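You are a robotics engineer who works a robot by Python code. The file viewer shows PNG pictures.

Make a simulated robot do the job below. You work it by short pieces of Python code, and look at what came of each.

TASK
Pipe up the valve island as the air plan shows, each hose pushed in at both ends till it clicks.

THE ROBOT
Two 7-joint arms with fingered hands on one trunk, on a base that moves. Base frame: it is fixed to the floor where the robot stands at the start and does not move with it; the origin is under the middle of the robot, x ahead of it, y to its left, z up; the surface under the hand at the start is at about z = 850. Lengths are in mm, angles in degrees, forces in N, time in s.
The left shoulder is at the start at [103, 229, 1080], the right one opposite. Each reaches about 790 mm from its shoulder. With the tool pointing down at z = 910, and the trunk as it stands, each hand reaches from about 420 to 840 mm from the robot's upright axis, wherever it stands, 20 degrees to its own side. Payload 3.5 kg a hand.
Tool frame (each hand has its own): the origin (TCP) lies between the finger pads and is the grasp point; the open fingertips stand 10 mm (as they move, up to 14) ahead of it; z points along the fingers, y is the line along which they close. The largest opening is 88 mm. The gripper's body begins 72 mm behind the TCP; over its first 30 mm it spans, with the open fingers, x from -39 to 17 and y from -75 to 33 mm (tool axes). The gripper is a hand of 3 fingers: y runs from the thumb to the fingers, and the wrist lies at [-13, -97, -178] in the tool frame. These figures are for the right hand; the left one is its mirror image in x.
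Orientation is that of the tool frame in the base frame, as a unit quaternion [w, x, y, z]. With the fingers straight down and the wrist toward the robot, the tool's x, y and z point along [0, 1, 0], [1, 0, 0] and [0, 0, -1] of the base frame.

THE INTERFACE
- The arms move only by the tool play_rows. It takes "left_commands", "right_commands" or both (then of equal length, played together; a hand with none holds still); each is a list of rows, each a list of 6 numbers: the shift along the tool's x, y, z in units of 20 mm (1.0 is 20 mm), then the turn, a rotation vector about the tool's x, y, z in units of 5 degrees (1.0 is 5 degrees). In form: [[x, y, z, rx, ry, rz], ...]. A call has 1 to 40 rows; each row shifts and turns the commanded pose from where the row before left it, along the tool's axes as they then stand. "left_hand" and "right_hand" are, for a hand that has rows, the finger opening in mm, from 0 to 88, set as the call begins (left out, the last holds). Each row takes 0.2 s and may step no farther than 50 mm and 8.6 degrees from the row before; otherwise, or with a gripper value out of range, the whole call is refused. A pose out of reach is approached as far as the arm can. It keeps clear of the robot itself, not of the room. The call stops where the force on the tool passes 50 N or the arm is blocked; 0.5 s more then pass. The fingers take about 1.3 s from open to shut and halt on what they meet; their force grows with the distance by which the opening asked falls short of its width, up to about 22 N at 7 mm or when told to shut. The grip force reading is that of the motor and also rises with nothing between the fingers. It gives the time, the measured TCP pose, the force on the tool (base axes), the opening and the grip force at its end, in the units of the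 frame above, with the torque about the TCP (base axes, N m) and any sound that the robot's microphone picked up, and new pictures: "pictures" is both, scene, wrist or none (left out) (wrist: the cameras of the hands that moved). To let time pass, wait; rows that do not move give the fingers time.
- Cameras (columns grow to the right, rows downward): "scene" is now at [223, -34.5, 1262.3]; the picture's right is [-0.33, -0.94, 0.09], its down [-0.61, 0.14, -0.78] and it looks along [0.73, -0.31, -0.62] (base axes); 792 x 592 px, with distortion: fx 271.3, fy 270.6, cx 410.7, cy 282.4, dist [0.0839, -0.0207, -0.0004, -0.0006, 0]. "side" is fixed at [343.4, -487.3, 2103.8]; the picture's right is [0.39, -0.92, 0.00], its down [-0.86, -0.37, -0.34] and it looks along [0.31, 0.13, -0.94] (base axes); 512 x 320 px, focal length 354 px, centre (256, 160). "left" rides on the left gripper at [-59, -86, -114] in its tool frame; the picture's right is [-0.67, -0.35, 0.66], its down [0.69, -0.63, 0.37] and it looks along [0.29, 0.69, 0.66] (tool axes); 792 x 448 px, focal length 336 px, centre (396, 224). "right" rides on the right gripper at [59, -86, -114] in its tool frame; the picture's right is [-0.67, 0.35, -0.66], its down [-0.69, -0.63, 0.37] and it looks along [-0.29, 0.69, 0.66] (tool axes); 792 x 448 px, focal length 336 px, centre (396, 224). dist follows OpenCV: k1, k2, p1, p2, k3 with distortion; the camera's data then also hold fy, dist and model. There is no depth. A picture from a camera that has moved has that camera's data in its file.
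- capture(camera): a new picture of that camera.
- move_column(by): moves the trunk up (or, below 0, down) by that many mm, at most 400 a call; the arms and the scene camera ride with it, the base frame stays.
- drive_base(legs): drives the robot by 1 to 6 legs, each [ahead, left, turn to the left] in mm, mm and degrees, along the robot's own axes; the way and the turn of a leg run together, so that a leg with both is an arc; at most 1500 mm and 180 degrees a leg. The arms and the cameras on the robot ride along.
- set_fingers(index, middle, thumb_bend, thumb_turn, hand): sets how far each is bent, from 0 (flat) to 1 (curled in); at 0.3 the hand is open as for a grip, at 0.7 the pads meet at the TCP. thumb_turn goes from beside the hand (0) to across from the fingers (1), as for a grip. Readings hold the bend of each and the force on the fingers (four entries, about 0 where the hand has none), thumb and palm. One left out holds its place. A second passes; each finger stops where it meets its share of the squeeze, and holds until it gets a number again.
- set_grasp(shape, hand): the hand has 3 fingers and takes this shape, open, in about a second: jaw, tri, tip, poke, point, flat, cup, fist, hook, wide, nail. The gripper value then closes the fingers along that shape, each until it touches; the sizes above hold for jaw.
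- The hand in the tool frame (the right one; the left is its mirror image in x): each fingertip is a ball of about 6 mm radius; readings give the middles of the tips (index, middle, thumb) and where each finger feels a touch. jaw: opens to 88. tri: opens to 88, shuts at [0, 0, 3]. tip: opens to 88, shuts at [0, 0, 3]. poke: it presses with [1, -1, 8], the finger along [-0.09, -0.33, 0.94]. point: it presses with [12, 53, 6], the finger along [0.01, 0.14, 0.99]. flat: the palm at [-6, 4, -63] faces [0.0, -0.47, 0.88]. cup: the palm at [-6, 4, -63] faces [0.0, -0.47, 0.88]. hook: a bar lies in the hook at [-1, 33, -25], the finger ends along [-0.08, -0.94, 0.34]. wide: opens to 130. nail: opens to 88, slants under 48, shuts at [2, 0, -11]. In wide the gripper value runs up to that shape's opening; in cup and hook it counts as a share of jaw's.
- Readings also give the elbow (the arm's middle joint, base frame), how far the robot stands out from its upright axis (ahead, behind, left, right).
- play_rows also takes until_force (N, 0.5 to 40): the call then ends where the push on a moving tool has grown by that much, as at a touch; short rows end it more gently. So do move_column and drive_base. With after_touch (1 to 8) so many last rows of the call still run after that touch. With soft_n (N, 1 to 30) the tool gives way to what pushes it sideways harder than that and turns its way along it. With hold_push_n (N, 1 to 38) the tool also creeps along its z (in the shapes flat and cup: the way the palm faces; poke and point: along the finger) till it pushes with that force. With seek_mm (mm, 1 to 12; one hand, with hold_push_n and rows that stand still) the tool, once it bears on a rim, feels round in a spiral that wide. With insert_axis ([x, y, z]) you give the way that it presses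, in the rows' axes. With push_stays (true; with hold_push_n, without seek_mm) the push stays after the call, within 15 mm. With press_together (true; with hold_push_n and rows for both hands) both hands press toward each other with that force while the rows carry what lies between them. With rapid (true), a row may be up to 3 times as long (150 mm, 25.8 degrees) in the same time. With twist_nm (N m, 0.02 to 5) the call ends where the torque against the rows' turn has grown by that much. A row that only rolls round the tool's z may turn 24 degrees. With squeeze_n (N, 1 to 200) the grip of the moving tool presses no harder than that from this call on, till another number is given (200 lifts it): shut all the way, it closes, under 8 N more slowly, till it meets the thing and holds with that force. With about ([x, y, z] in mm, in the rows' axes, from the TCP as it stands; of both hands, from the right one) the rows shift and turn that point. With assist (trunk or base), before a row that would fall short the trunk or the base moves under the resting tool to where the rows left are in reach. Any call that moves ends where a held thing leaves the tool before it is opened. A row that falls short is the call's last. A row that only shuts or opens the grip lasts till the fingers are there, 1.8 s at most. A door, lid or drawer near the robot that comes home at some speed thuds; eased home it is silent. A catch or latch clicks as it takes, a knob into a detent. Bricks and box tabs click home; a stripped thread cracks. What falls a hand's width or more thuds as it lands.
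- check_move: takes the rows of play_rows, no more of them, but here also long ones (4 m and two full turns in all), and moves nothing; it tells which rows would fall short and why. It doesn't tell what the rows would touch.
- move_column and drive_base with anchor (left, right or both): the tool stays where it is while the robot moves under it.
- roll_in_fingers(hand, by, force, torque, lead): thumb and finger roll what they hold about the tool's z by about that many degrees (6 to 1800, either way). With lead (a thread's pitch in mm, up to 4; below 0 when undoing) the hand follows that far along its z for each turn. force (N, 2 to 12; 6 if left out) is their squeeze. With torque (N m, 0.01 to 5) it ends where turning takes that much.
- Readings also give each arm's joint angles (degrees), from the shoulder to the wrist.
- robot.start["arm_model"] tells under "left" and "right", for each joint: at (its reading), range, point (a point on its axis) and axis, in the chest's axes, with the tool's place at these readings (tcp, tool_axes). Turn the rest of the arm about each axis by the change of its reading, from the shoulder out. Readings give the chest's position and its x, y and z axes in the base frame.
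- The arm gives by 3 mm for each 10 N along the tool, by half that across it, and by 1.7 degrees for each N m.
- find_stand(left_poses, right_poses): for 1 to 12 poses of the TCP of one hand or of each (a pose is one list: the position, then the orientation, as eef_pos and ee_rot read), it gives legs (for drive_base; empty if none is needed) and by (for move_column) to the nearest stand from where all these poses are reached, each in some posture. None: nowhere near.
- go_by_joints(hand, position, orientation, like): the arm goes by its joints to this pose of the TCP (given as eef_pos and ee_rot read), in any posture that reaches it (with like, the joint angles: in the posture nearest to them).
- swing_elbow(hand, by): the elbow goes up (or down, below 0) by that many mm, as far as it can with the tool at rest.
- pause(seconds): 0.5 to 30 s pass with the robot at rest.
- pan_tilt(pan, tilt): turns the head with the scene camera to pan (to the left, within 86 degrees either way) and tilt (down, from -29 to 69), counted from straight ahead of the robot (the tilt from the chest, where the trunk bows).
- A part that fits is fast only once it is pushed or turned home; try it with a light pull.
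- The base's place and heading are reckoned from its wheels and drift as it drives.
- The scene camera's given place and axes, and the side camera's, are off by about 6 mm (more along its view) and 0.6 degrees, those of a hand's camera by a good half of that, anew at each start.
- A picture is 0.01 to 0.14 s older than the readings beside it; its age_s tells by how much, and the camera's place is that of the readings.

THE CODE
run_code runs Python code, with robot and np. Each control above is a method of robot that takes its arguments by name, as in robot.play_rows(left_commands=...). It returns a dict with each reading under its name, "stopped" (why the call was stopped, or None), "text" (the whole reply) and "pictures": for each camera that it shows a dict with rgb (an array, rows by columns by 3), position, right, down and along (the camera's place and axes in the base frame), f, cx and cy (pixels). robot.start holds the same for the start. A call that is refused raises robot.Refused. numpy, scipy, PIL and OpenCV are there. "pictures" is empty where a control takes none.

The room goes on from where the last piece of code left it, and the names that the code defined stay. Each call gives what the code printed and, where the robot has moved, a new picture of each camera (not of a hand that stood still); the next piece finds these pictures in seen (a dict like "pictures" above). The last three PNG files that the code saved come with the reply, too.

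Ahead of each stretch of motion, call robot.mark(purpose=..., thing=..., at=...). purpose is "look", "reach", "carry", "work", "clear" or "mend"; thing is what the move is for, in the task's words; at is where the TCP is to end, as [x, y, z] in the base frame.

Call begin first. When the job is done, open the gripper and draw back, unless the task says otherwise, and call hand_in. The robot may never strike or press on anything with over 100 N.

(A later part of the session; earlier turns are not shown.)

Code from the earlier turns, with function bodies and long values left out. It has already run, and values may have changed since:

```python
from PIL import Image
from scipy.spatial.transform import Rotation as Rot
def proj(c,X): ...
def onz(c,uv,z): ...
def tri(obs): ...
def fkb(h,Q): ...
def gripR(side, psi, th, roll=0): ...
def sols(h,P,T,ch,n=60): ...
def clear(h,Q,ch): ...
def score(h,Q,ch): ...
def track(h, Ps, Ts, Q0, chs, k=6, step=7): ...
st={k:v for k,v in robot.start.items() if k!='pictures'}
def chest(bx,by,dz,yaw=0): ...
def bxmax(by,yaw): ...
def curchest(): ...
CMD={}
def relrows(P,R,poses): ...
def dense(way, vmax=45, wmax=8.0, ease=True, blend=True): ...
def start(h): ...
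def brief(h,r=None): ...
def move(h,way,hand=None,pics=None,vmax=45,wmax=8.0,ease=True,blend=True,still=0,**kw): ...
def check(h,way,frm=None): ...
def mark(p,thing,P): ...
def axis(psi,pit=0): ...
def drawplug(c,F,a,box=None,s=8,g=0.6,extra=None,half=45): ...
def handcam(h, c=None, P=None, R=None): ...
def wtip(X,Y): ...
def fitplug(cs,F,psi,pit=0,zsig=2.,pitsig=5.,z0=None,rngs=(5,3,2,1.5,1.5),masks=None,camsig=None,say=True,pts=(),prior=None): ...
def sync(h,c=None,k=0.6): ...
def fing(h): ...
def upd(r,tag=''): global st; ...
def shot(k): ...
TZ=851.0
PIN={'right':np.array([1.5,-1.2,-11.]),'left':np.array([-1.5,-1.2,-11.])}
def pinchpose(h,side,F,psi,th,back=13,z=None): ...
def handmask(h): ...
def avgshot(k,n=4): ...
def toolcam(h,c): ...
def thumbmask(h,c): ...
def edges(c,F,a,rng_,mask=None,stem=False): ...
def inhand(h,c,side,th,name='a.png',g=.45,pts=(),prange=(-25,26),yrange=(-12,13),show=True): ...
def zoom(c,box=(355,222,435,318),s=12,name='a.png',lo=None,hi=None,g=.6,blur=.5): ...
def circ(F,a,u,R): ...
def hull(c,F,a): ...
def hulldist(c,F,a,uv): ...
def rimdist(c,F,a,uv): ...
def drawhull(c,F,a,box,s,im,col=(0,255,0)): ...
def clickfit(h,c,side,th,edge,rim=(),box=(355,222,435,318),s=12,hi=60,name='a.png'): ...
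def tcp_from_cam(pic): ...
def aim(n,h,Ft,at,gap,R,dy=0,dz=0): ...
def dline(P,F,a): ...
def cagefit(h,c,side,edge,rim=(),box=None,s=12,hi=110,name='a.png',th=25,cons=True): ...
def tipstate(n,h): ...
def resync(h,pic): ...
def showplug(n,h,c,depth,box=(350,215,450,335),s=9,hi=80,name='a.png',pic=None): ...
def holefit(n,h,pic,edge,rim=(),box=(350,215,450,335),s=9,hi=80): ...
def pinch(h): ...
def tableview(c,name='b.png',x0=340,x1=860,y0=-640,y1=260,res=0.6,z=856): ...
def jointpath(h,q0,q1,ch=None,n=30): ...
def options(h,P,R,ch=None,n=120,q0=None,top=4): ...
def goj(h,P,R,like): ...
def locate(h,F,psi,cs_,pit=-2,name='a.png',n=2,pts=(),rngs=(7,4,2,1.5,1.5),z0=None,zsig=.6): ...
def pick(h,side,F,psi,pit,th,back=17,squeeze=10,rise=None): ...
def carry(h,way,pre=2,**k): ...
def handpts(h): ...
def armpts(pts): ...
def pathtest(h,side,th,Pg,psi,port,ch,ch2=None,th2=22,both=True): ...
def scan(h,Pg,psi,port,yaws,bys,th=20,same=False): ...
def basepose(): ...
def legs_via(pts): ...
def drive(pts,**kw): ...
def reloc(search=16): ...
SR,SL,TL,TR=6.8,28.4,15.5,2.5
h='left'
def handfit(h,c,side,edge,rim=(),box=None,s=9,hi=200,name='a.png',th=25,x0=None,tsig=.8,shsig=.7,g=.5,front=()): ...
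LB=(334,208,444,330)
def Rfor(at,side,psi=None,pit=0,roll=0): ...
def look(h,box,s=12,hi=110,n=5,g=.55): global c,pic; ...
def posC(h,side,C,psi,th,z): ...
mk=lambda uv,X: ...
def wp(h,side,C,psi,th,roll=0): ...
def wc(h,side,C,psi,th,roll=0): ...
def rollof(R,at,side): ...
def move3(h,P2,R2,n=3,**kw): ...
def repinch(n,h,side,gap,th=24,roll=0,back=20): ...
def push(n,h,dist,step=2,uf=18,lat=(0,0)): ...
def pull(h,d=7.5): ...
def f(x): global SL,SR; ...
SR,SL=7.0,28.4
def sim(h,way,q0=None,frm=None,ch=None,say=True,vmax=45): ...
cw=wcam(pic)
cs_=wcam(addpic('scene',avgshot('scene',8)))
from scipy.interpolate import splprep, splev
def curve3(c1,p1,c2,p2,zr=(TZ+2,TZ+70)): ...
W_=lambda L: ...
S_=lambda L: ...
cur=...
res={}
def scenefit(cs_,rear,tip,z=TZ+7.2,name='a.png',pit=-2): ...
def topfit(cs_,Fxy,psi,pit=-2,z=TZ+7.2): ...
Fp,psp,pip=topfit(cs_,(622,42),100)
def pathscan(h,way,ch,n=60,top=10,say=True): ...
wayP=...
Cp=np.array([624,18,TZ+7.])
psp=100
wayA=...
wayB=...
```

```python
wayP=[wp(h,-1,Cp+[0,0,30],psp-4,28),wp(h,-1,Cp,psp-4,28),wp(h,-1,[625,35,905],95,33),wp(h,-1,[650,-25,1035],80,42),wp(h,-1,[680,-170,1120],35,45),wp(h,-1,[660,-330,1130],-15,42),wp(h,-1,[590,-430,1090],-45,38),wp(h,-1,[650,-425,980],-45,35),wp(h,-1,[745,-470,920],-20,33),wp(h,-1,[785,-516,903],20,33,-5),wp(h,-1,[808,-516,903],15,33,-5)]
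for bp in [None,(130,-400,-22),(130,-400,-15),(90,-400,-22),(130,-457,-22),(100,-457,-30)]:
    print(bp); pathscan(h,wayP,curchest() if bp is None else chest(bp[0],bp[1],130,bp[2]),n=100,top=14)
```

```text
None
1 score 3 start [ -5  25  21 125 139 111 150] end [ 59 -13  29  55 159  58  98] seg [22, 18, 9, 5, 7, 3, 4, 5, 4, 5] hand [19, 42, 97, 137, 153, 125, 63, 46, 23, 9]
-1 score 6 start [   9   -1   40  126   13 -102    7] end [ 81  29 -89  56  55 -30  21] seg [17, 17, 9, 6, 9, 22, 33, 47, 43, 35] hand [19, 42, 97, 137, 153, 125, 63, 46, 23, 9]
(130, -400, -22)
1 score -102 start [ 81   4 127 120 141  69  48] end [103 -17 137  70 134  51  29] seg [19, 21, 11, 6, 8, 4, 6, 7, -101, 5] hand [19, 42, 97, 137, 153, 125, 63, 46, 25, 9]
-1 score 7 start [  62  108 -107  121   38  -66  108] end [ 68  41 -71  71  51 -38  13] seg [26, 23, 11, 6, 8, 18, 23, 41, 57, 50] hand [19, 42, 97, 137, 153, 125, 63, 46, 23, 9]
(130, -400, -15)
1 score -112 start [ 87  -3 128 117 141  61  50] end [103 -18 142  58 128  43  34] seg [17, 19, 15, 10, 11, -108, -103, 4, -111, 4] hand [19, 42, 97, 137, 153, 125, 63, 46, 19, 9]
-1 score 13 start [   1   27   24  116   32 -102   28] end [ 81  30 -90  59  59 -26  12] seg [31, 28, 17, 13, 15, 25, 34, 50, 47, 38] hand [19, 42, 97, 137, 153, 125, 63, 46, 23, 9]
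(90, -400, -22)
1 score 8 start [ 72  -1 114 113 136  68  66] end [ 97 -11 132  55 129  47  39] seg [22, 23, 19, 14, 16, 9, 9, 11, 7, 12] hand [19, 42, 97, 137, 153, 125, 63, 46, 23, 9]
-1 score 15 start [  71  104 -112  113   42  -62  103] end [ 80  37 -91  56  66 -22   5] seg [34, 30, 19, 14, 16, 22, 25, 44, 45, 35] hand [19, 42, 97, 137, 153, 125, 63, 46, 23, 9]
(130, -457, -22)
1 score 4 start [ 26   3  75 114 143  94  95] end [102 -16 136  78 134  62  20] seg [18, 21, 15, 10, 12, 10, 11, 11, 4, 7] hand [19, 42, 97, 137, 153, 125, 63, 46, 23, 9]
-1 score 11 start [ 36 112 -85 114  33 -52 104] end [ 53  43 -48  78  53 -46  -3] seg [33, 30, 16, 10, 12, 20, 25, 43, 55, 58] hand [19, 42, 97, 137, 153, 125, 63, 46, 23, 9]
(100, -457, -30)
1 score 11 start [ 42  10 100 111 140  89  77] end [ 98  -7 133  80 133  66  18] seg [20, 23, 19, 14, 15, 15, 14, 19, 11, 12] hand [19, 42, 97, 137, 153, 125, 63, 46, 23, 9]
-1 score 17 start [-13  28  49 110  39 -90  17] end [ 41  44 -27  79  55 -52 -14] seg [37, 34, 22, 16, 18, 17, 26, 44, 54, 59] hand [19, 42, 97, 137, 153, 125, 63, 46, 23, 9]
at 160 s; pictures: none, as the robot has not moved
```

```python
Pp,Rp_=wp(h,-1,Cp+[0,0,55],psp-4,28)
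O=options(h,Pp,Rp_,n=200,top=6)
def jtrace(h,q1,q0=None,n=11):
    ch=curchest(); q0=np.array(st[h+'_joint angles'] if q0 is None else q0); Q=q0+np.linspace(0,1,n)[:,None]*(q1-q0); p,R,_,_=fkb(h,Q); print((ch[0]+p@ch[1].T).round().astype(int).tolist())
for q in O:
    if q[5]<0: jtrace(h,q)
```

```text
0 [ -3  25  23 128 136 118 143] score 16 elbow [299.  13. 921.] {'arm': 36, 'hand': 48, 'tcp': 41, 'body': 167, 'dev': 424, 'zmin': 890, 'maxj': 270}
1 [ 93  -6 131 129 141  61  52] score 15 elbow [ 499. -330. 1150.] {'arm': 159, 'hand': 48, 'tcp': 54, 'body': 182, 'dev': 666, 'zmin': 904, 'maxj': 275}
2 [ -9  44  14 127 147 118 164] score 8 elbow [306.  91. 978.] {'arm': 86, 'hand': 48, 'tcp': 38, 'body': 242, 'dev': 403, 'zmin': 888, 'maxj': 281}
3 [  9   4  38 129 127 111 121] score 8 elbow [ 313. -106.  892.] {'arm': 1, 'hand': 48, 'tcp': 49, 'body': 60, 'dev': 457, 'zmin': 898, 'maxj': 261}
4 [ 36 -17  69 130 125  93  97] score 6 elbow [ 371. -254.  938.] {'arm': 35, 'hand': 48, 'tcp': 54, 'body': 29, 'dev': 530, 'zmin': 904, 'maxj': 259}
5 [104   5 144 129 151  54  33] score 3 elbow [ 528. -302. 1218.] {'arm': 159, 'hand': 45, 'tcp': 54, 'body': 194, 'dev': 694, 'zmin': 904, 'maxj': 284}
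6 [ -13   80   -3  127   56 -103   91] score 17 elbow [ 359.  159. 1132.] {'arm': 163, 'hand': 48, 'tcp': 54, 'body': 278, 'dev': 167, 'zmin': 904, 'maxj': 190}
7 [ -13   62    6  127   53 -112   79] score 17 elbow [ 329.  141. 1054.] {'arm': 154, 'hand': 48, 'tcp': 47, 'body': 277, 'dev': 201, 'zmin': 904, 'maxj': 187}
8 [  -9   45   14  127   47 -117   64] score 17 elbow [307.  95. 982.] {'arm': 90, 'hand': 48, 'tcp': 39, 'body': 257, 'dev': 239, 'zmin': 904, 'maxj': 181}
9 [ -6  95 -19 128  57 -93 102] score 16 elbow [ 392.  151. 1203.] {'arm': 163, 'hand': 48, 'tcp': 54, 'body': 278, 'dev': 143, 'zmin': 904, 'maxj': 191}
10 [  -4   27   22  128   37 -118   45] score 16 elbow [299.  22. 925.] {'arm': 41, 'hand': 48, 'tcp': 38, 'body': 176, 'dev': 283, 'zmin': 904, 'maxj': 171}
11 [   4   12   32  128   26 -115   25] score 16 elbow [304. -58. 897.] {'arm': 11, 'hand': 48, 'tcp': 49, 'body': 101, 'dev': 328, 'zmin': 904, 'maxj': 165}
[[758, -93, 905], [735, -154, 909], [723, -202, 935], [725, -228, 971], [739, -226, 1004], [758, -200, 1023], [770, -155, 1020], [765, -103, 997], [738, -51, 962], [689, -8, 927], [625, 25, 904]]
[[758, -93, 905], [737, -170, 912], [727, -228, 944], [731, -256, 989], [748, -251, 1029], [768, -216, 1050], [781, -162, 1044], [775, -103, 1014], [744, -49, 971], [691, -7, 931], [625, 25, 904]]
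[[758, -93, 905], [740, -185, 916], [730, -253, 956], [735, -284, 1011], [753, -275, 1060], [776, -231, 1084], [789, -168, 1075], [782, -103, 1038], [748, -47, 986], [693, -5, 938], [625, 25, 904]]
[[758, -93, 905], [733, -142, 908], [719, -182, 928], [718, -205, 957], [728, -207, 984], [744, -189, 1001], [755, -153, 1000], [753, -107, 982], [731, -58, 953], [686, -13, 924], [625, 25, 904]]
[[758, -93, 905], [743, -200, 921], [734, -278, 972], [738, -312, 1040], [757, -297, 1100], [780, -244, 1129], [794, -172, 1118], [787, -99, 1073], [753, -41, 1011], [696, -1, 950], [625, 25, 904]]
[[758, -93, 905], [747, -213, 929], [738, -300, 992], [741, -334, 1074], [757, -314, 1145], [780, -251, 1182], [795, -168, 1170], [789, -88, 1117], [756, -29, 1042], [698, 7, 966], [625, 25, 904]]
at 160 s; pictures: none, as the robot has not moved
```

```python
mark('reach','purple hose',Pp-[0,0,55])
r=move(h,[wp(h,-1,[735,-55,960],42,24,4)],vmax=40)
r=goj(h,Pp,Rp_,O[6])
F,psi,pit=locate(h,np.array([621,40,TZ+7.2]),100,None,z0=TZ+7.2)
```

```text
left t=161.4 P=[738.  -51.5 951.1] F=[ 0.1 -0.3 -0.3] M=[0.   0.01 0.  ] w=24.9 g=0.1 q=[  16   98  -28  109 -127   43  173] el=[ 418.  132. 1222.] err=[-1.7 -0.   0.6] 0.4deg
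   left joints allow a turn about the tool's z of : [260.0, 0.0]
left t=165.3 P=[625.2  24.7 904.5] F=[ 0.4  0.1 -0.1] M=[ 0.    0.02 -0.02] w=25.0 g=0.0 q=[ -14   78   -3  127   55 -103   90] el=[ 355.  159. 1132.] err=[0.6 0.1 0.5] 0.3deg
plug [622.8  37.2 857.7] psi 97.4 pit -3.7 cam shifts [ 0.1 -0. ]
at 165 s; pictures: scene, left, side, a.png
```

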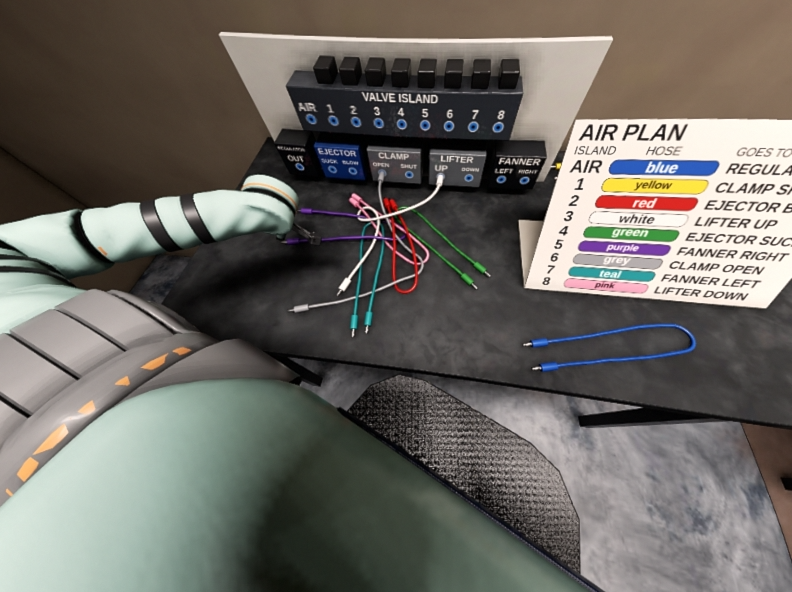

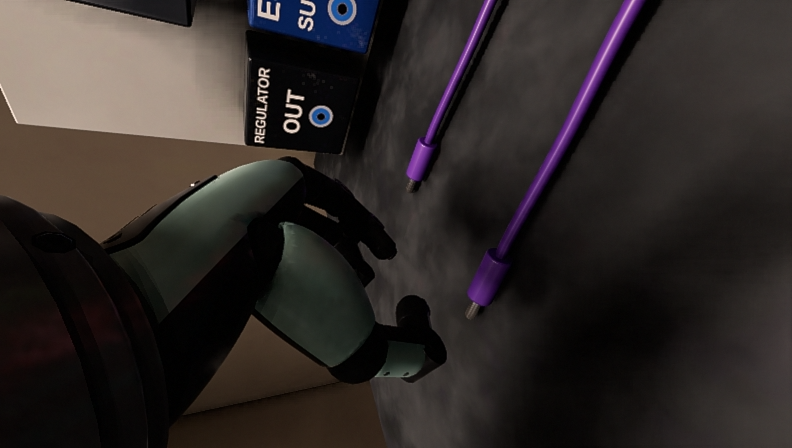

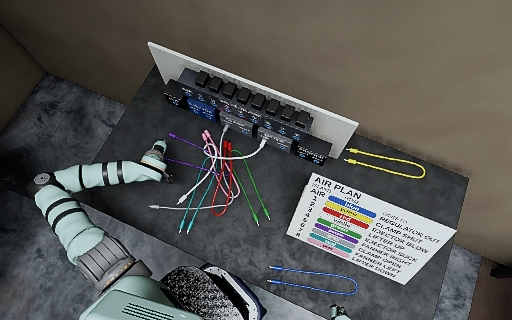

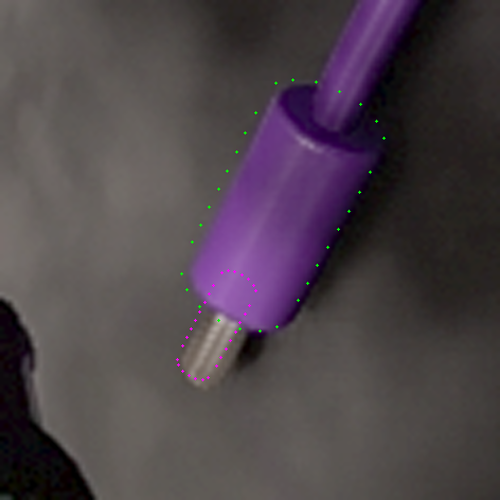

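```python
SR=6.7
F,psi,pit=locate(h,F+[-0.5,0,0],psi,None,z0=TZ+7,rngs=(3,2,1.5,1.5)); SR=6.9
Cp=F-21*axis(psi); print(Cp)
wayP=[wp(h,-1,[Cp[0],Cp[1],TZ+7],psi,28),wp(h,-1,[625,35,905],95,33),wp(h,-1,[655,-25,1035],80,42),wp(h,-1,[690,-170,1120],35,45),wp(h,-1,[670,-330,1130],-15,42),wp(h,-1,[600,-430,1090],-45,38),wp(h,-1,[650,-425,980],-45,35),wp(h,-1,[745,-470,920],-20,33),wp(h,-1,[785,-516,903],20,33,-5),wp(h,-1,[808,-516,903],15,33,-5)]
print(check(h,wayP)); _=sim(h,wayP)
```

```text
plug [622.5  36.9 857.3] psi 96.9 pit -4.2 cam shifts [0.1 0. ]
[624.99  16.08 857.34]
('every row is in reach', 33)
0 q [ -11   56   -1  120   41 -105   76] minscore 20 lim 20 arm 113 hand 20 body 265
1 q [ -13   70   -1  125   50 -107   82] minscore 19 lim 19 arm 141 hand 43 body 271
2 q [   4   80    1  133   72 -125   77] minscore 11 lim 11 arm 191 hand 97 body 256
3 q [  28   68    0  133   77 -110   29] minscore 8 lim 8 arm 201 hand 130 body 234
4 q [  44   41   -1  120   98 -108  -16] minscore 12 lim 12 arm 141 hand 144 body 238
5 q [  47   16   -1  112  112 -129  -26] minscore 25 lim 25 arm 97 hand 118 body 180
6 q [  41   26  -12   97  102 -102  -55] minscore 36 lim 36 arm 83 hand 63 body 170
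7 q [ 54  32 -37  74  84 -61 -51] minscore 52 lim 52 arm 103 hand 47 body 213
8 q [ 77  29 -81  62  46 -43  33] minscore 42 lim 42 arm 85 hand 23 body 242
9 q [ 81  28 -90  54  56 -29  21] minscore 34 lim 34 arm 89 hand 10 body 240
at 165 s; pictures: scene, side, a.png
```

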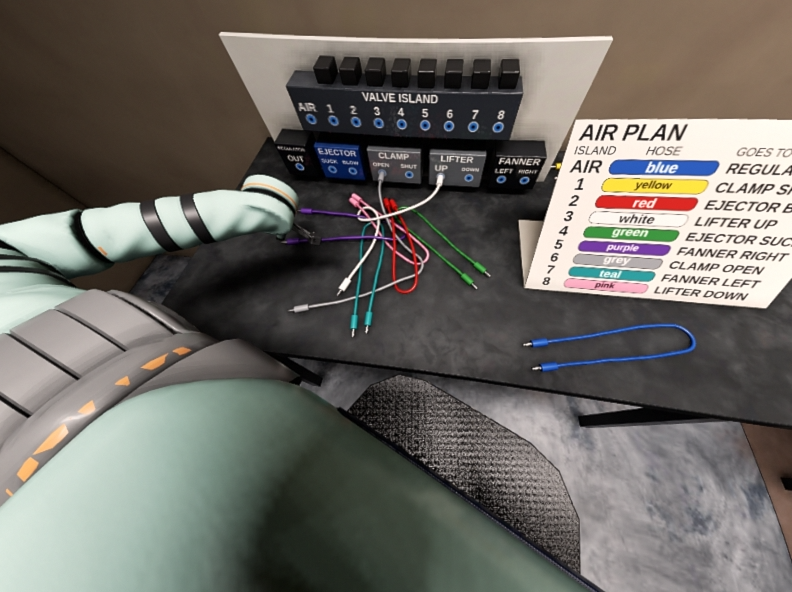

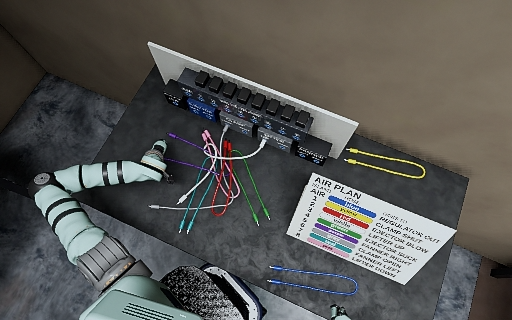

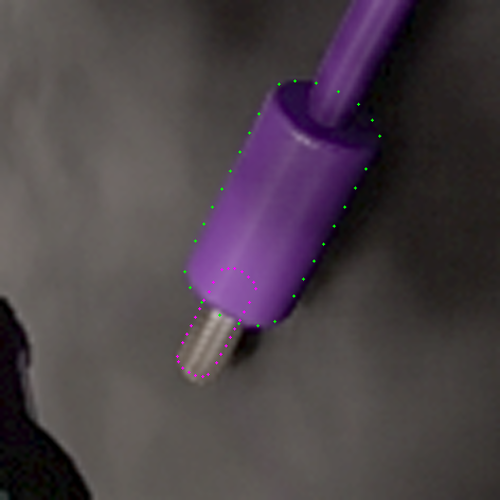

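```python
def pick2(h,side,F,psi,th,back=21,squeeze=200,rise=0,via=17):
    Pg,Rg=pinchpose(h,side,F,psi,th,back=back,z=TZ+10.5)
    move(h,([(Pg+[0,0,via],Rg)] if via else [])+[(Pg,Rg)],vmax=22)
    r=move(h,[(Pg-[0,0,7.5],Rg)],vmax=1.5,ease=False,until_force=1.8); fing(h)
    P,R=sync(h,shot(h),1.0); print('  pinch height at touch %.1f'%((P+R@PIN[h])[2]-TZ))
    rows=relrows(P,R,[(P+[0,0,rise],R)])+([[0]*6] if rise else [])
    if not rise: rows=[[0]*6]
    r=upd(robot.play_rows(**{h+'_commands':rows,h+'_hand':0},squeeze_n=squeeze)); CMD[h]=(P+[0,0,rise],R); brief(h,r); fing(h)
    return r
r=pick2(h,-1,F,psi,28,back=21)
Ft,at=np.array([17,0,-10.]),np.array([.88,0,.47]); look(h,LB,s=9,hi=90,g=.55)
```

```text
left t=166.4 P=[625.4  23.4 852.2] F=[ 1.3 -0.5  0.1] M=[ 0.   -0.03  0.02] w=25.0 g=0.1 q=[ -10   72  -12  122   46 -100   90] el=[ 353.  145. 1091.] err=[-0.   0.7 -0.3] 0.4deg
   left joints allow a turn about the tool's z of : [300.0, -150.0]
left t=168.1 P=[625.1  22.4 848.3] F=[ 0.8  0.4 -0.3] M=[ 0.01 -0.02 -0.03] w=24.9 g=0.0 q=[ -10   71  -12  121   45 -100   90] el=[ 353.  149. 1087.] err=[-0.3 -0.3  3.3] 0.4deg
  STOPPED: stopped in row 6 (left hand): the force on the tool changed by as much as was asked; the commanded pose now lies on the row's line, as far along as the tool got
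   left joints allow a turn about the tool's z of : [300.0, -150.0]
   stopped in row 6 (left hand) : the force on the tool changed by as much as was asked; the commanded pose now lies on the row's line, as far along as the tool got
  tips [[-1.6, 17.9, -11.4], [8.0, -3.5, -39.9], [-0.9, -19.0, -10.7]] ff [0.1, 0.0, 0.1, 0.1, 0.0, 0.0] touch None
  pinch height at touch 6.1
left t=169.2 P=[625.1  22.5 848.3] F=[-0.7  0.7  0. ] M=[ 0.02  0.   -0.01] w=12.1 g=13.5 q=[ -10   71  -12  121   45 -100   90] el=[ 353.  149. 1087.] err=[-0.  -0.7  0.2] 0.2deg
   left_mean force : [0.34, 0.18, 0.42]
   left_touch : [[-1.9, 4.9, -11.2], None, [-1.0, -8.5, -12.0]]
   right_mean force : [-0.24, 0.05, 0.25]
   left joints allow a turn about the tool's z of : [300.0, -150.0]
  tips [[-3.2, 9.7, -11.6], [7.5, -3.0, -40.9], [-1.9, -12.2, -12.8]] ff [7.7, 0.0, 0.0, 0.0, 7.9, 0.1] touch [[-1.9, 4.9, -11.2], None, [-1.0, -8.5, -12.0]]
left 1 ports; offset [ 0.   1.3 -0.8] spread [0. 0. 0.] ncc 0.94 {'OUT': ([1.3, -0.8], 0.94, 1.0)}
rms 0.3 panel [ 827.05   -1.04 1027.82  902.8 ] +- [0. 0. 0. 0.] pitch -49.97 stand [-0.03  1.67 -0.61] +- [0.21 0.43 0.04]
at 169 s; pictures: scene, left, side, a.png
```

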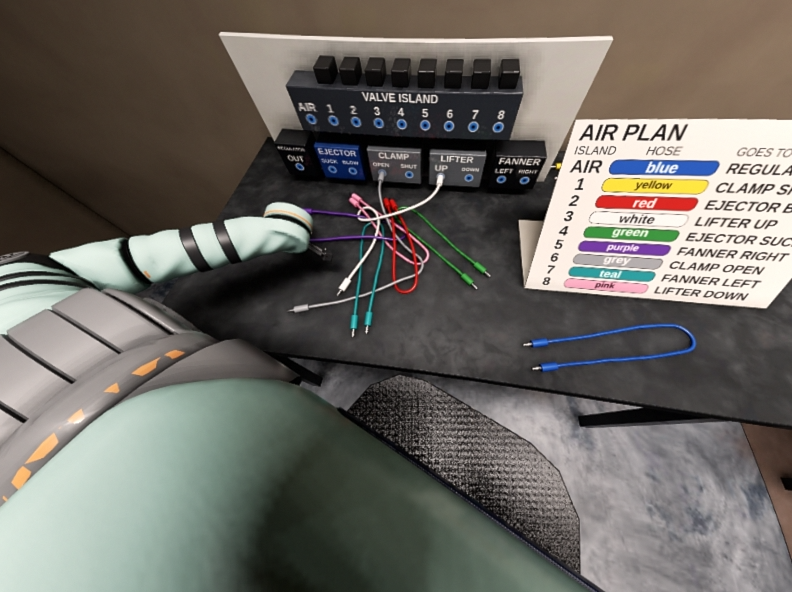

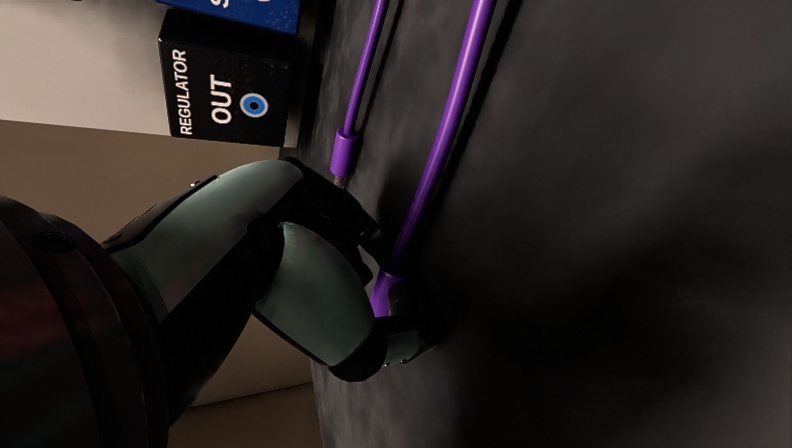

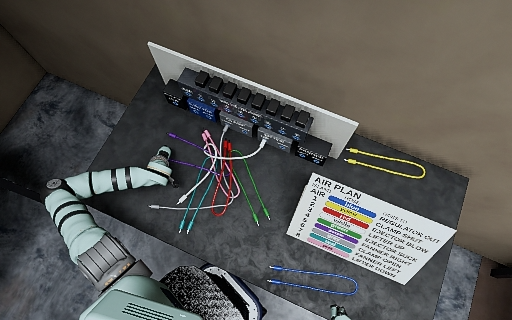

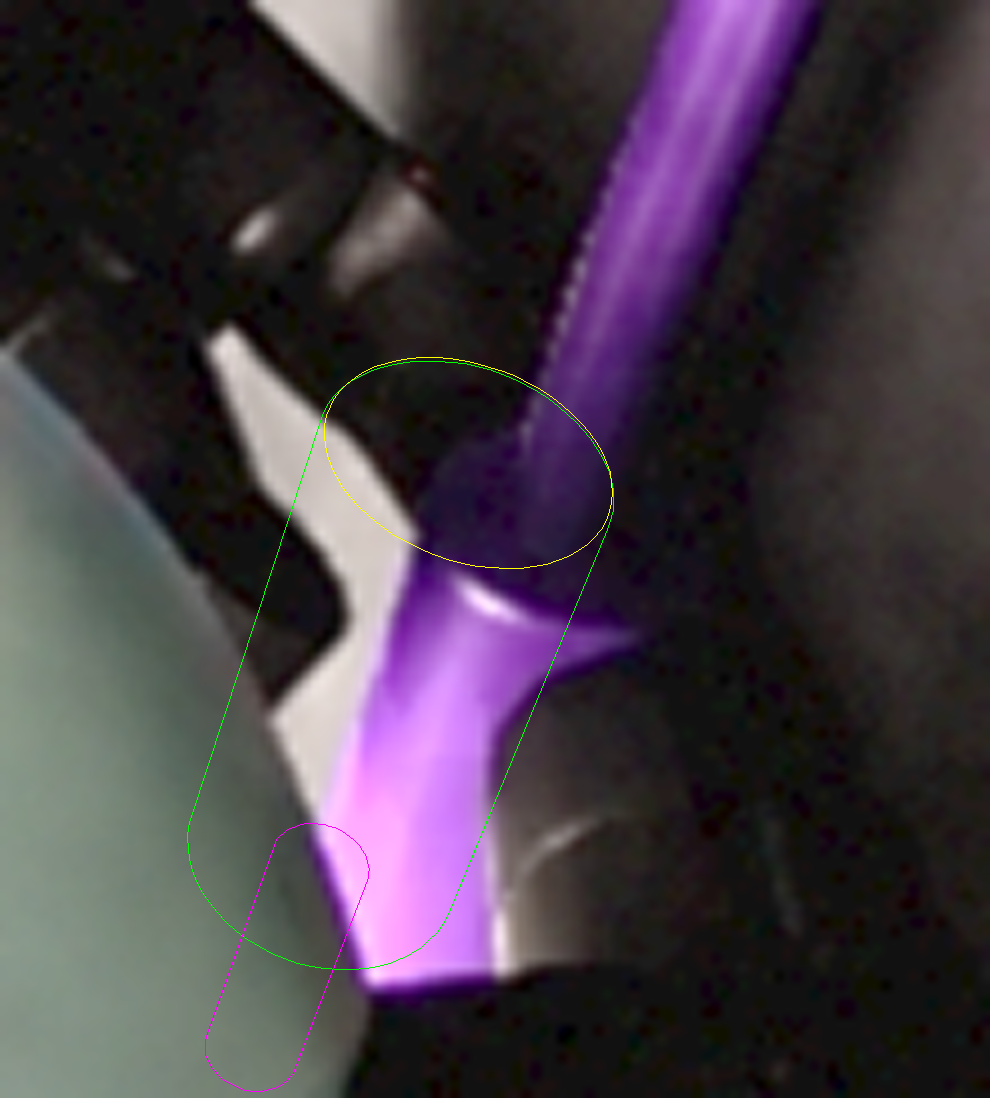

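```python
r=upd(robot.play_rows(left_commands=[[0]*6]*3)); brief(h); fing(h)
if st['left_gripper_width']<2:
    P,R=start(h); r=upd(robot.play_rows(left_commands=relrows(P,R,[(P+[0,0,4],R)]),squeeze_n=14)); CMD[h]=(P+[0,0,4],R); brief(h,r); fing(h)
    r=upd(robot.set_fingers(middle=0.955,hand=h)); brief(h); fing(h)
c=avgshot(h,4); Image.fromarray(drawhull(handcam(h,c,np.zeros(3),np.eye(3)),Ft,at,LB,9,zoom(c,LB,9,None,hi=90,g=.55))).save('a.png')
```

```text
left t=170.2 P=[625.3  22.3 848.7] F=[ 0.  -0.4  0.2] M=[ 0.   -0.02 -0.03] w=8.6 g=9.8 q=[ -10   71  -12  121   45 -100   90] el=[ 353.  149. 1087.] err=[-0.4 -0.9  0.4] 0.1deg
  tips [[-2.8, 8.7, -10.9], [6.9, -3.0, -47.9], [-1.2, -13.3, -11.8]] ff [8.5, 0.1, 0.1, 0.0, 8.1, 0.0] touch [[-3.0, 5.5, -10.0], None, [-1.9, -9.0, -11.5]]
at 170 s; pictures: scene, left, side, a.png
```

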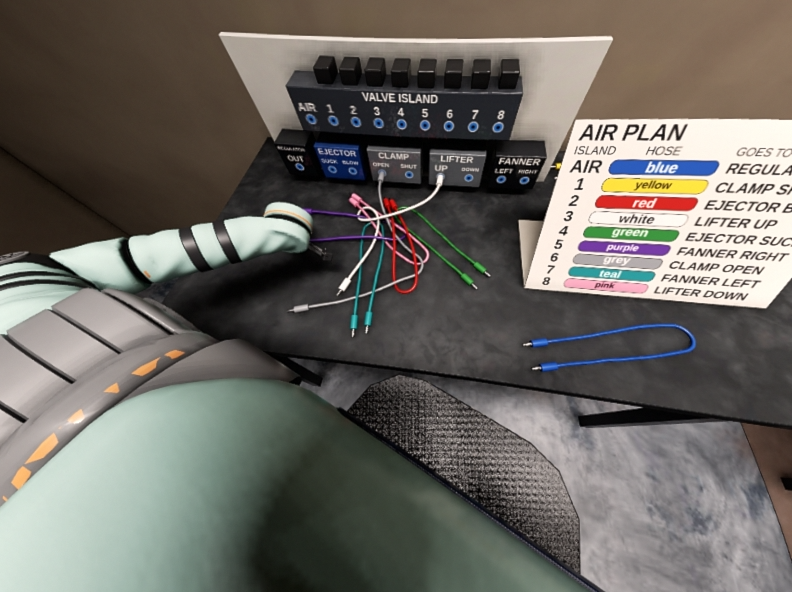

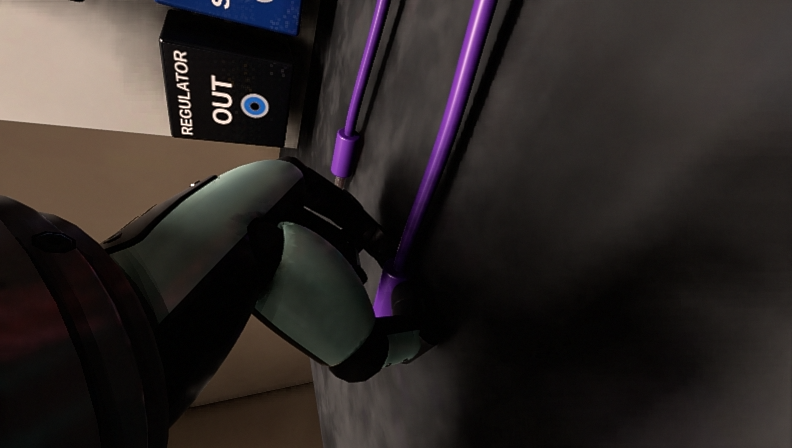

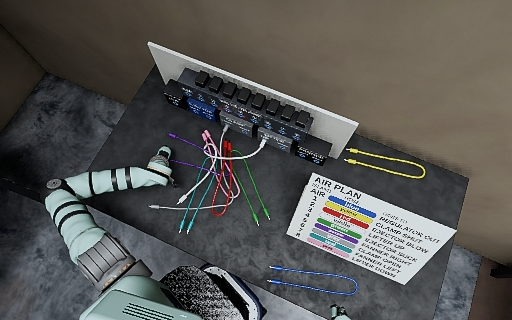

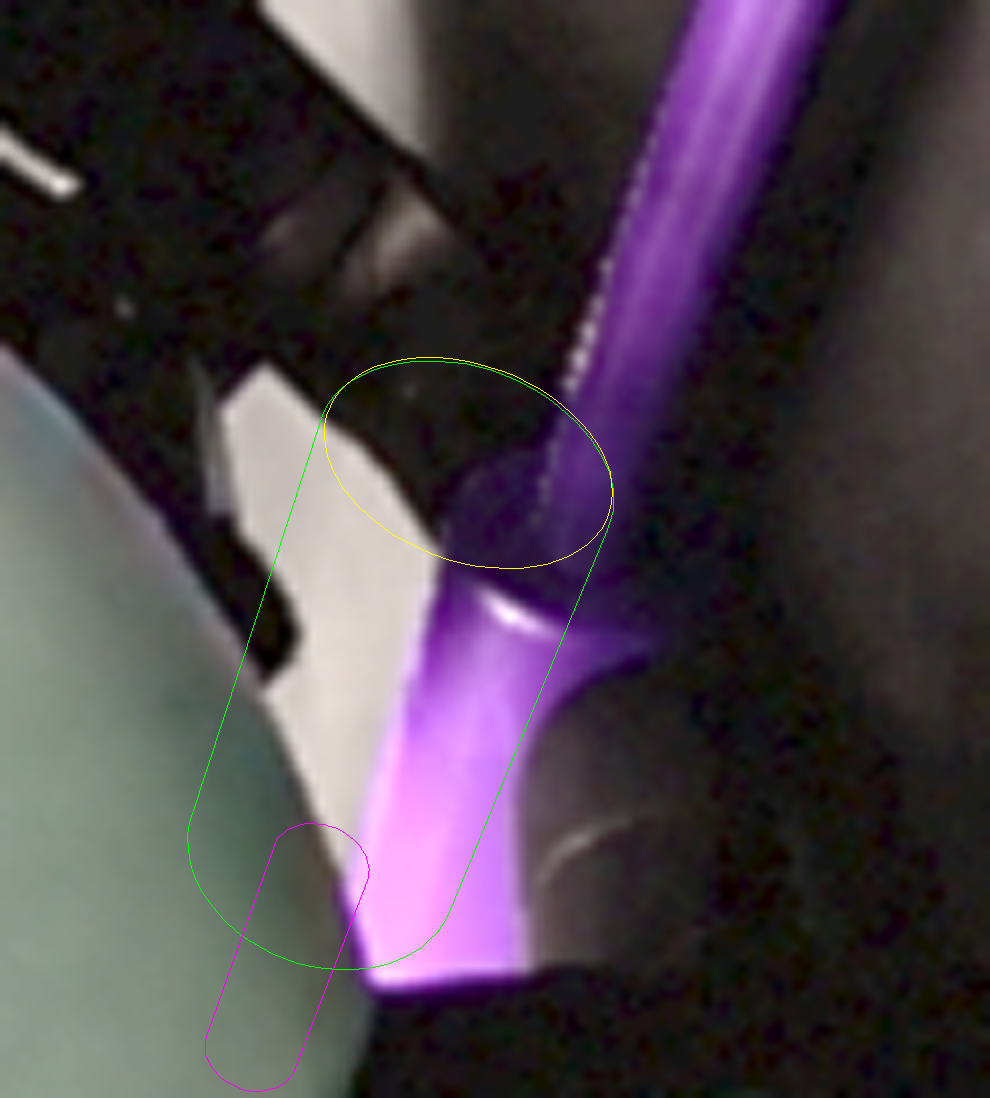

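```python
P,R=start(h)
r=upd(robot.play_rows(left_commands=relrows(P,R,[(P+[0,0,-1.3],R),(P+[0,0,-2.6],R)])+[[0]*6]*3,left_hand=0,squeeze_n=200)); CMD[h]=(P+[0,0,-2.6],R); brief(h,r); fing(h)
```

```text
left t=171.3 P=[624.6  21.7 846.6] F=[-0.8  0.8  5.7] M=[-0.03 -0.01  0.03] w=9.3 g=21.8 q=[ -10   71  -12  121   45 -100   90] el=[ 350.  148. 1086.] err=[-1.1 -1.5  0.9] 0.5deg
   left_mean force : [0.01, 0.77, 6.43]
   left_touch : [[-2.1, 5.2, -10.8], None, [-1.9, -7.9, -11.7]]
   right_mean force : [-0.01, 0.19, -0.24]
   left joints allow a turn about the tool's z of : [300.0, -150.0]
  tips [[-3.5, 7.4, -12.0], [6.4, -2.5, -49.1], [-2.0, -12.5, -12.4]] ff [22.8, 0.0, 0.1, 0.0, 19.1, 0.1] touch [[-2.1, 5.2, -10.8], None, [-1.9, -7.9, -11.7]]
at 171 s; pictures: scene, side
```

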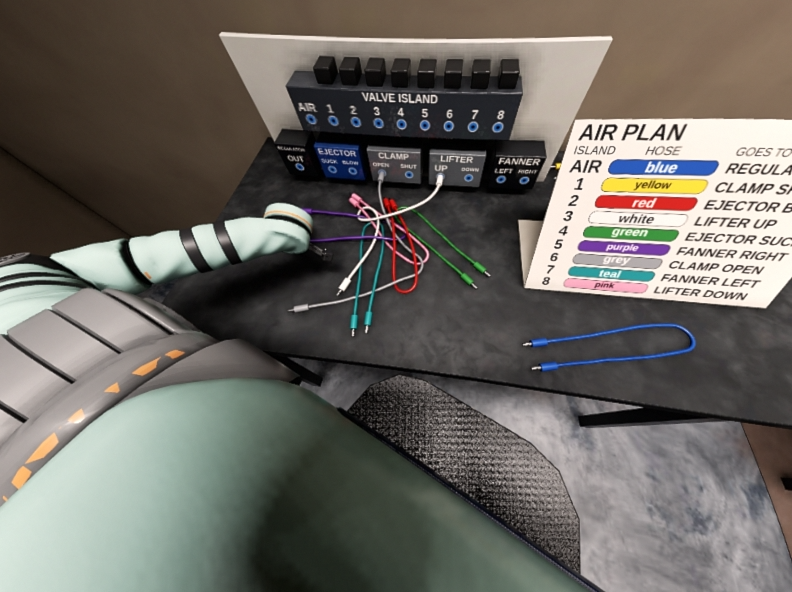

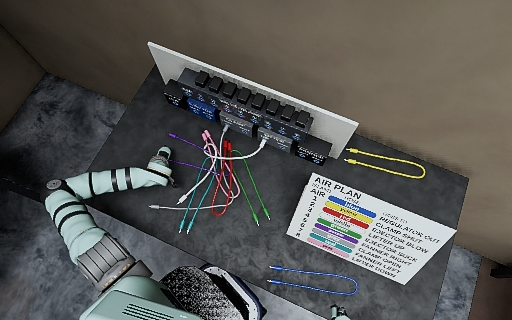

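```python
r=upd(robot.play_rows(left_commands=[[0]*6]*6)); brief(h,r); fing(h)
c=avgshot(h,4); Image.fromarray(drawhull(handcam(h,c,np.zeros(3),np.eye(3)),Ft,at,LB,9,zoom(c,LB,9,None,hi=90,g=.55))).save('a.png')
```

```text
left t=172.6 P=[624.8  22.5 848.6] F=[0.2 1.7 6. ] M=[-0.05 -0.05 -0.03] w=8.7 g=21.8 q=[ -10   71  -12  121   45 -100   90] el=[ 350.  148. 1086.] err=[-0.9 -0.7  2.9] 0.6deg
   left_mean force : [-0.06, 1.79, 6.21]
   left_touch : [[-4.3, 6.4, -10.0], None, [-1.8, -8.1, -12.0]]
   right_mean force : [0.17, -0.1, 0.05]
   left joints allow a turn about the tool's z of : [300.0, -150.0]
  tips [[-4.1, 8.4, -12.4], [6.4, -2.5, -49.1], [-0.7, -10.8, -12.3]] ff [24.7, 0.1, 0.0, 0.0, 18.9, 0.1] touch [[-4.3, 6.4, -10.0], None, [-1.8, -8.1, -12.0]]
at 173 s; pictures: scene, side, a.png
```

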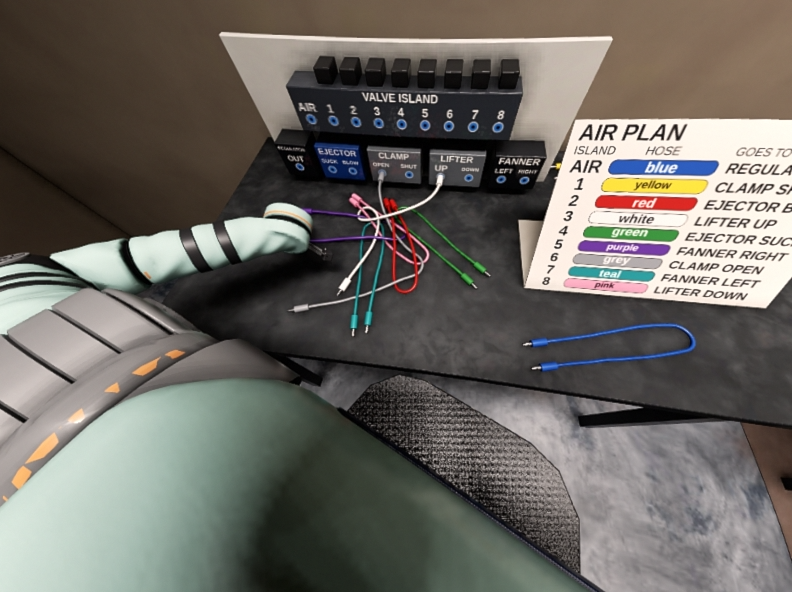

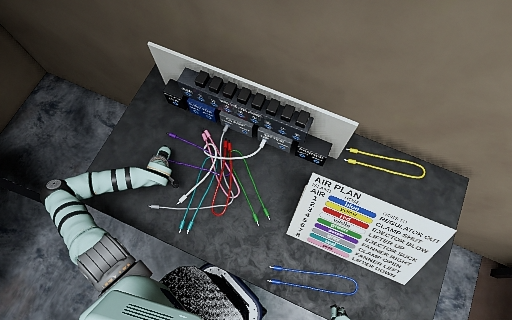

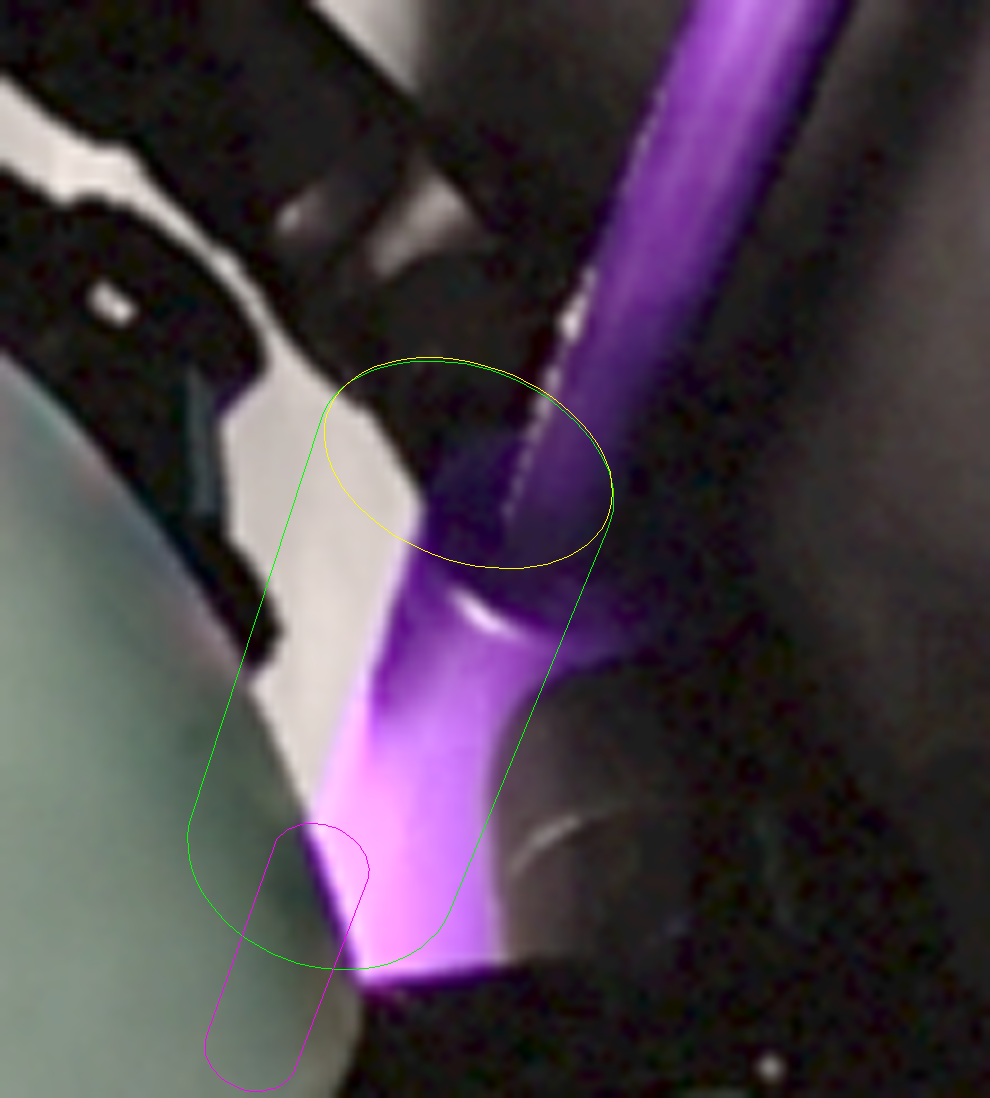

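```python
P,R=start(h); piv=P+R@np.array([-3,9,-11.])
R2=Rot.from_rotvec(np.radians(-6)*axis(psi)).as_matrix()@R; P2=piv+[0,0,0.5]-R2@np.array([-3,9,-11.]); print((P2+R2@[-1,-12,-12.])-(P+R@[-1,-12,-12.]))
r=upd(robot.play_rows(left_commands=relrows(P,R,dense([(P,R),(P2,R2)],2,3,False)),left_hand=19)); CMD[h]=(P2,R2); brief(h); fing(h)
r=upd(robot.play_rows(left_commands=[[0]*6]*5,left_hand=0,squeeze_n=200)); brief(h,r); fing(h)
```

```text
[-0.08 -0.01 -1.7 ]
left t=174.6 P=[627.7  21.1 849. ] F=[ 1.3 -0.2  5.8] M=[-0.06  0.1   0.02] w=19.4 g=0.0 q=[-12  69 -13 122  36 -99  93] el=[ 344.  148. 1082.] err=[ 1.1 -2.1  3.6] 0.6deg
  tips [[-2.7, 13.0, -11.0], [6.4, -2.5, -49.1], [-1.7, -14.9, -13.9]] ff [0.0, 0.1, 0.0, 0.0, 5.7, 0.1] touch [None, None, [-6.0, -18.4, -8.0]]
left t=176.5 P=[626.3  20.8 847.7] F=[-1.5 -0.2  3.1] M=[-0.06  0.03 -0.02] w=8.6 g=21.7 q=[-12  69 -13 122  36 -99  94] el=[ 341.  149. 1083.] err=[-0.3 -2.5  2.3] 0.6deg
   left_mean force : [-0.24, -0.73, 4.58]
   left_touch : [[-1.8, 5.5, -11.2], None, [-1.5, -8.5, -12.3]]
   right_mean force : [0.12, -0.14, 0.07]
   left joints allow a turn about the tool's z of : [310.0, -150.0]
  tips [[-2.6, 8.3, -10.9], [6.4, -3.9, -48.8], [-0.9, -11.6, -13.6]] ff [19.9, 0.0, 0.1, 0.0, 21.4, 0.1] touch [[-1.8, 5.5, -11.2], None, [-1.5, -8.5, -12.3]]
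at 177 s; pictures: scene, left, side
```

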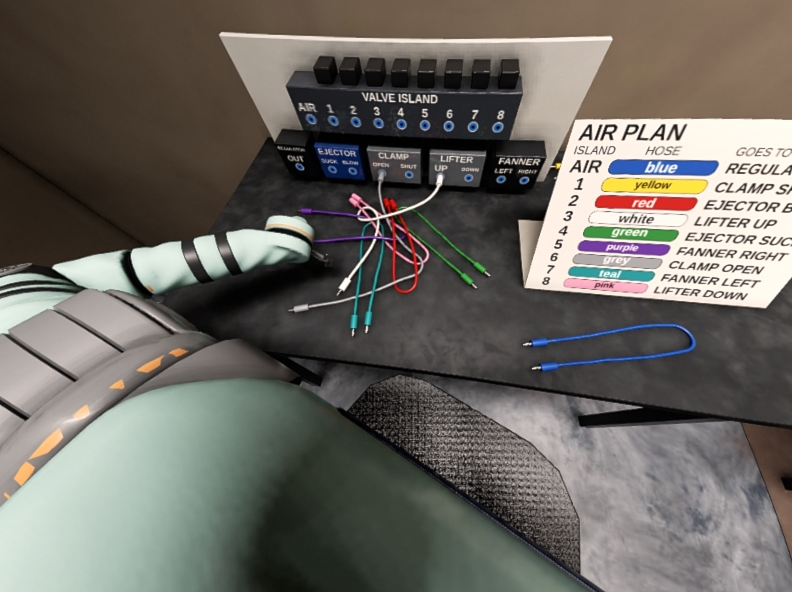

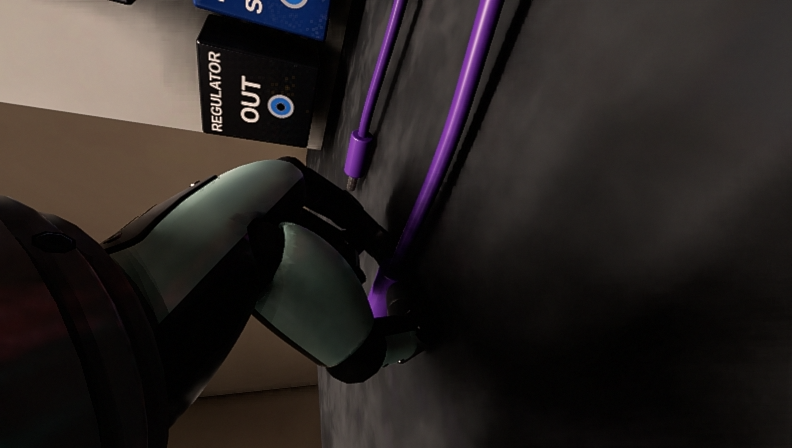

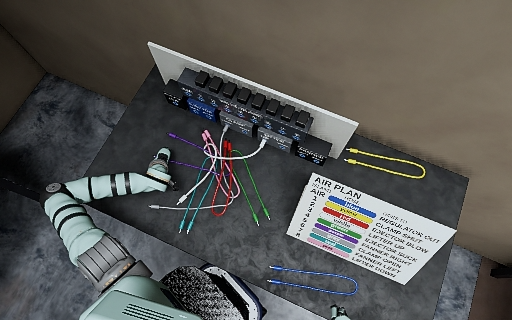

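```python
sync(h,shot(h),1.0); P,R=start(h)
mark('carry','purple hose',wayP[-2][0])
R2=gripR(-1,psi,30,-3)
r=move(h,[(P+[0,1,4],R),(P+[-2,14,14],R2)],vmax=4,still=2); fing(h)
```

```text
left t=178.4 P=[623.4  37.7 858.8] F=[-0.2 -0.9  0. ] M=[0.01 0.01 0.03] w=8.3 g=10.2 q=[ -13   72  -10  123   42 -100   91] el=[ 343.  151. 1098.] err=[-1.   2.1 -2.2] 0.1deg
   left_mean force : [-0.04, -0.34, 0.15]
   left_touch : [[-2.0, 6.2, -11.3], None, [-2.3, -7.3, -11.4]]
   right_mean force : [-0.09, -0.19, -0.48]
   left joints allow a turn about the tool's z of : [300.0, -150.0]
  tips [[-2.2, 9.5, -8.9], [6.3, -1.6, -50.0], [-2.7, -11.5, -12.3]] ff [8.6, 0.0, 0.0, 0.1, 8.7, 0.1] touch [[-2.0, 6.2, -11.3], None, [-2.3, -7.3, -11.4]]
at 178 s; pictures: scene, left, side
```

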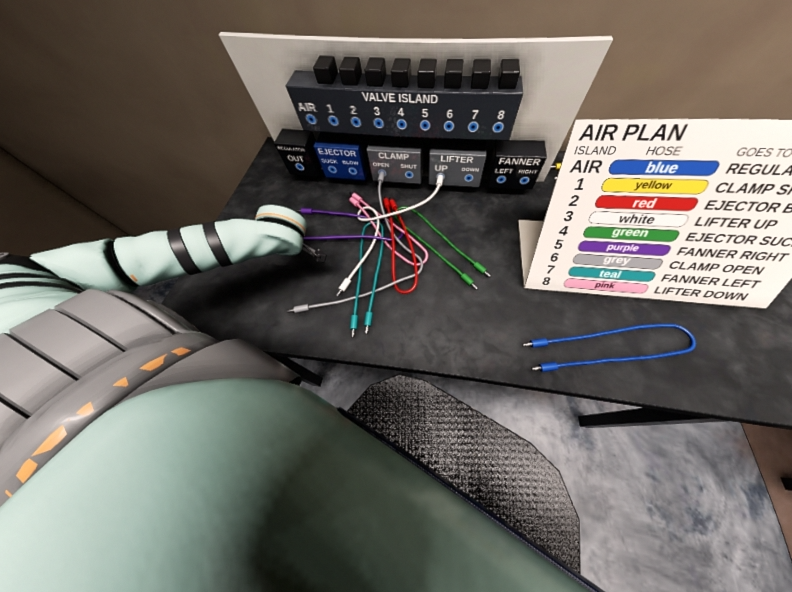

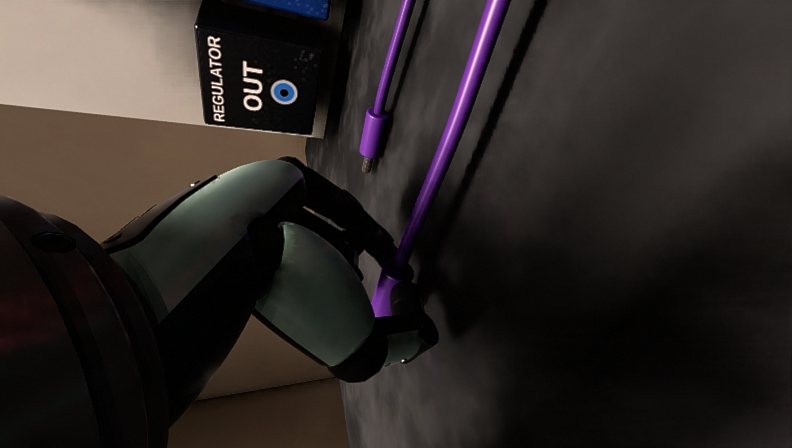

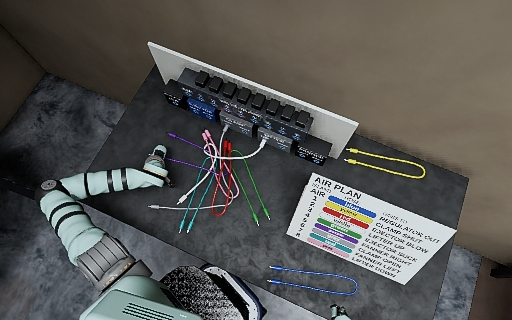

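```python
r=upd(robot.play_rows(left_commands=[[0]*6]*5,left_hand=0,squeeze_n=200)); brief(h,r); fing(h)
```

```text
left t=179.5 P=[623.4  37.7 858.7] F=[0.8 0.2 0.3] M=[-0.03 -0.01  0.01] w=8.3 g=10.0 q=[ -13   72  -10  123   42 -100   91] el=[ 343.  151. 1098.] err=[-1.   2.1 -2.3] 0.1deg
   left_mean force : [0.16, -0.64, -0.24]
   left_touch : [[-2.4, 5.6, -10.9], None, [-1.2, -7.8, -12.0]]
   right_mean force : [-0.18, -0.02, -0.07]
   left joints allow a turn about the tool's z of : [300.0, -150.0]
  tips [[-2.2, 9.5, -8.9], [6.3, -1.6, -50.0], [-2.7, -11.5, -12.3]] ff [8.6, 0.0, 0.0, 0.0, 8.6, 0.0] touch [[-2.4, 5.6, -10.9], None, [-1.2, -7.8, -12.0]]
at 180 s; pictures: scene, side
```

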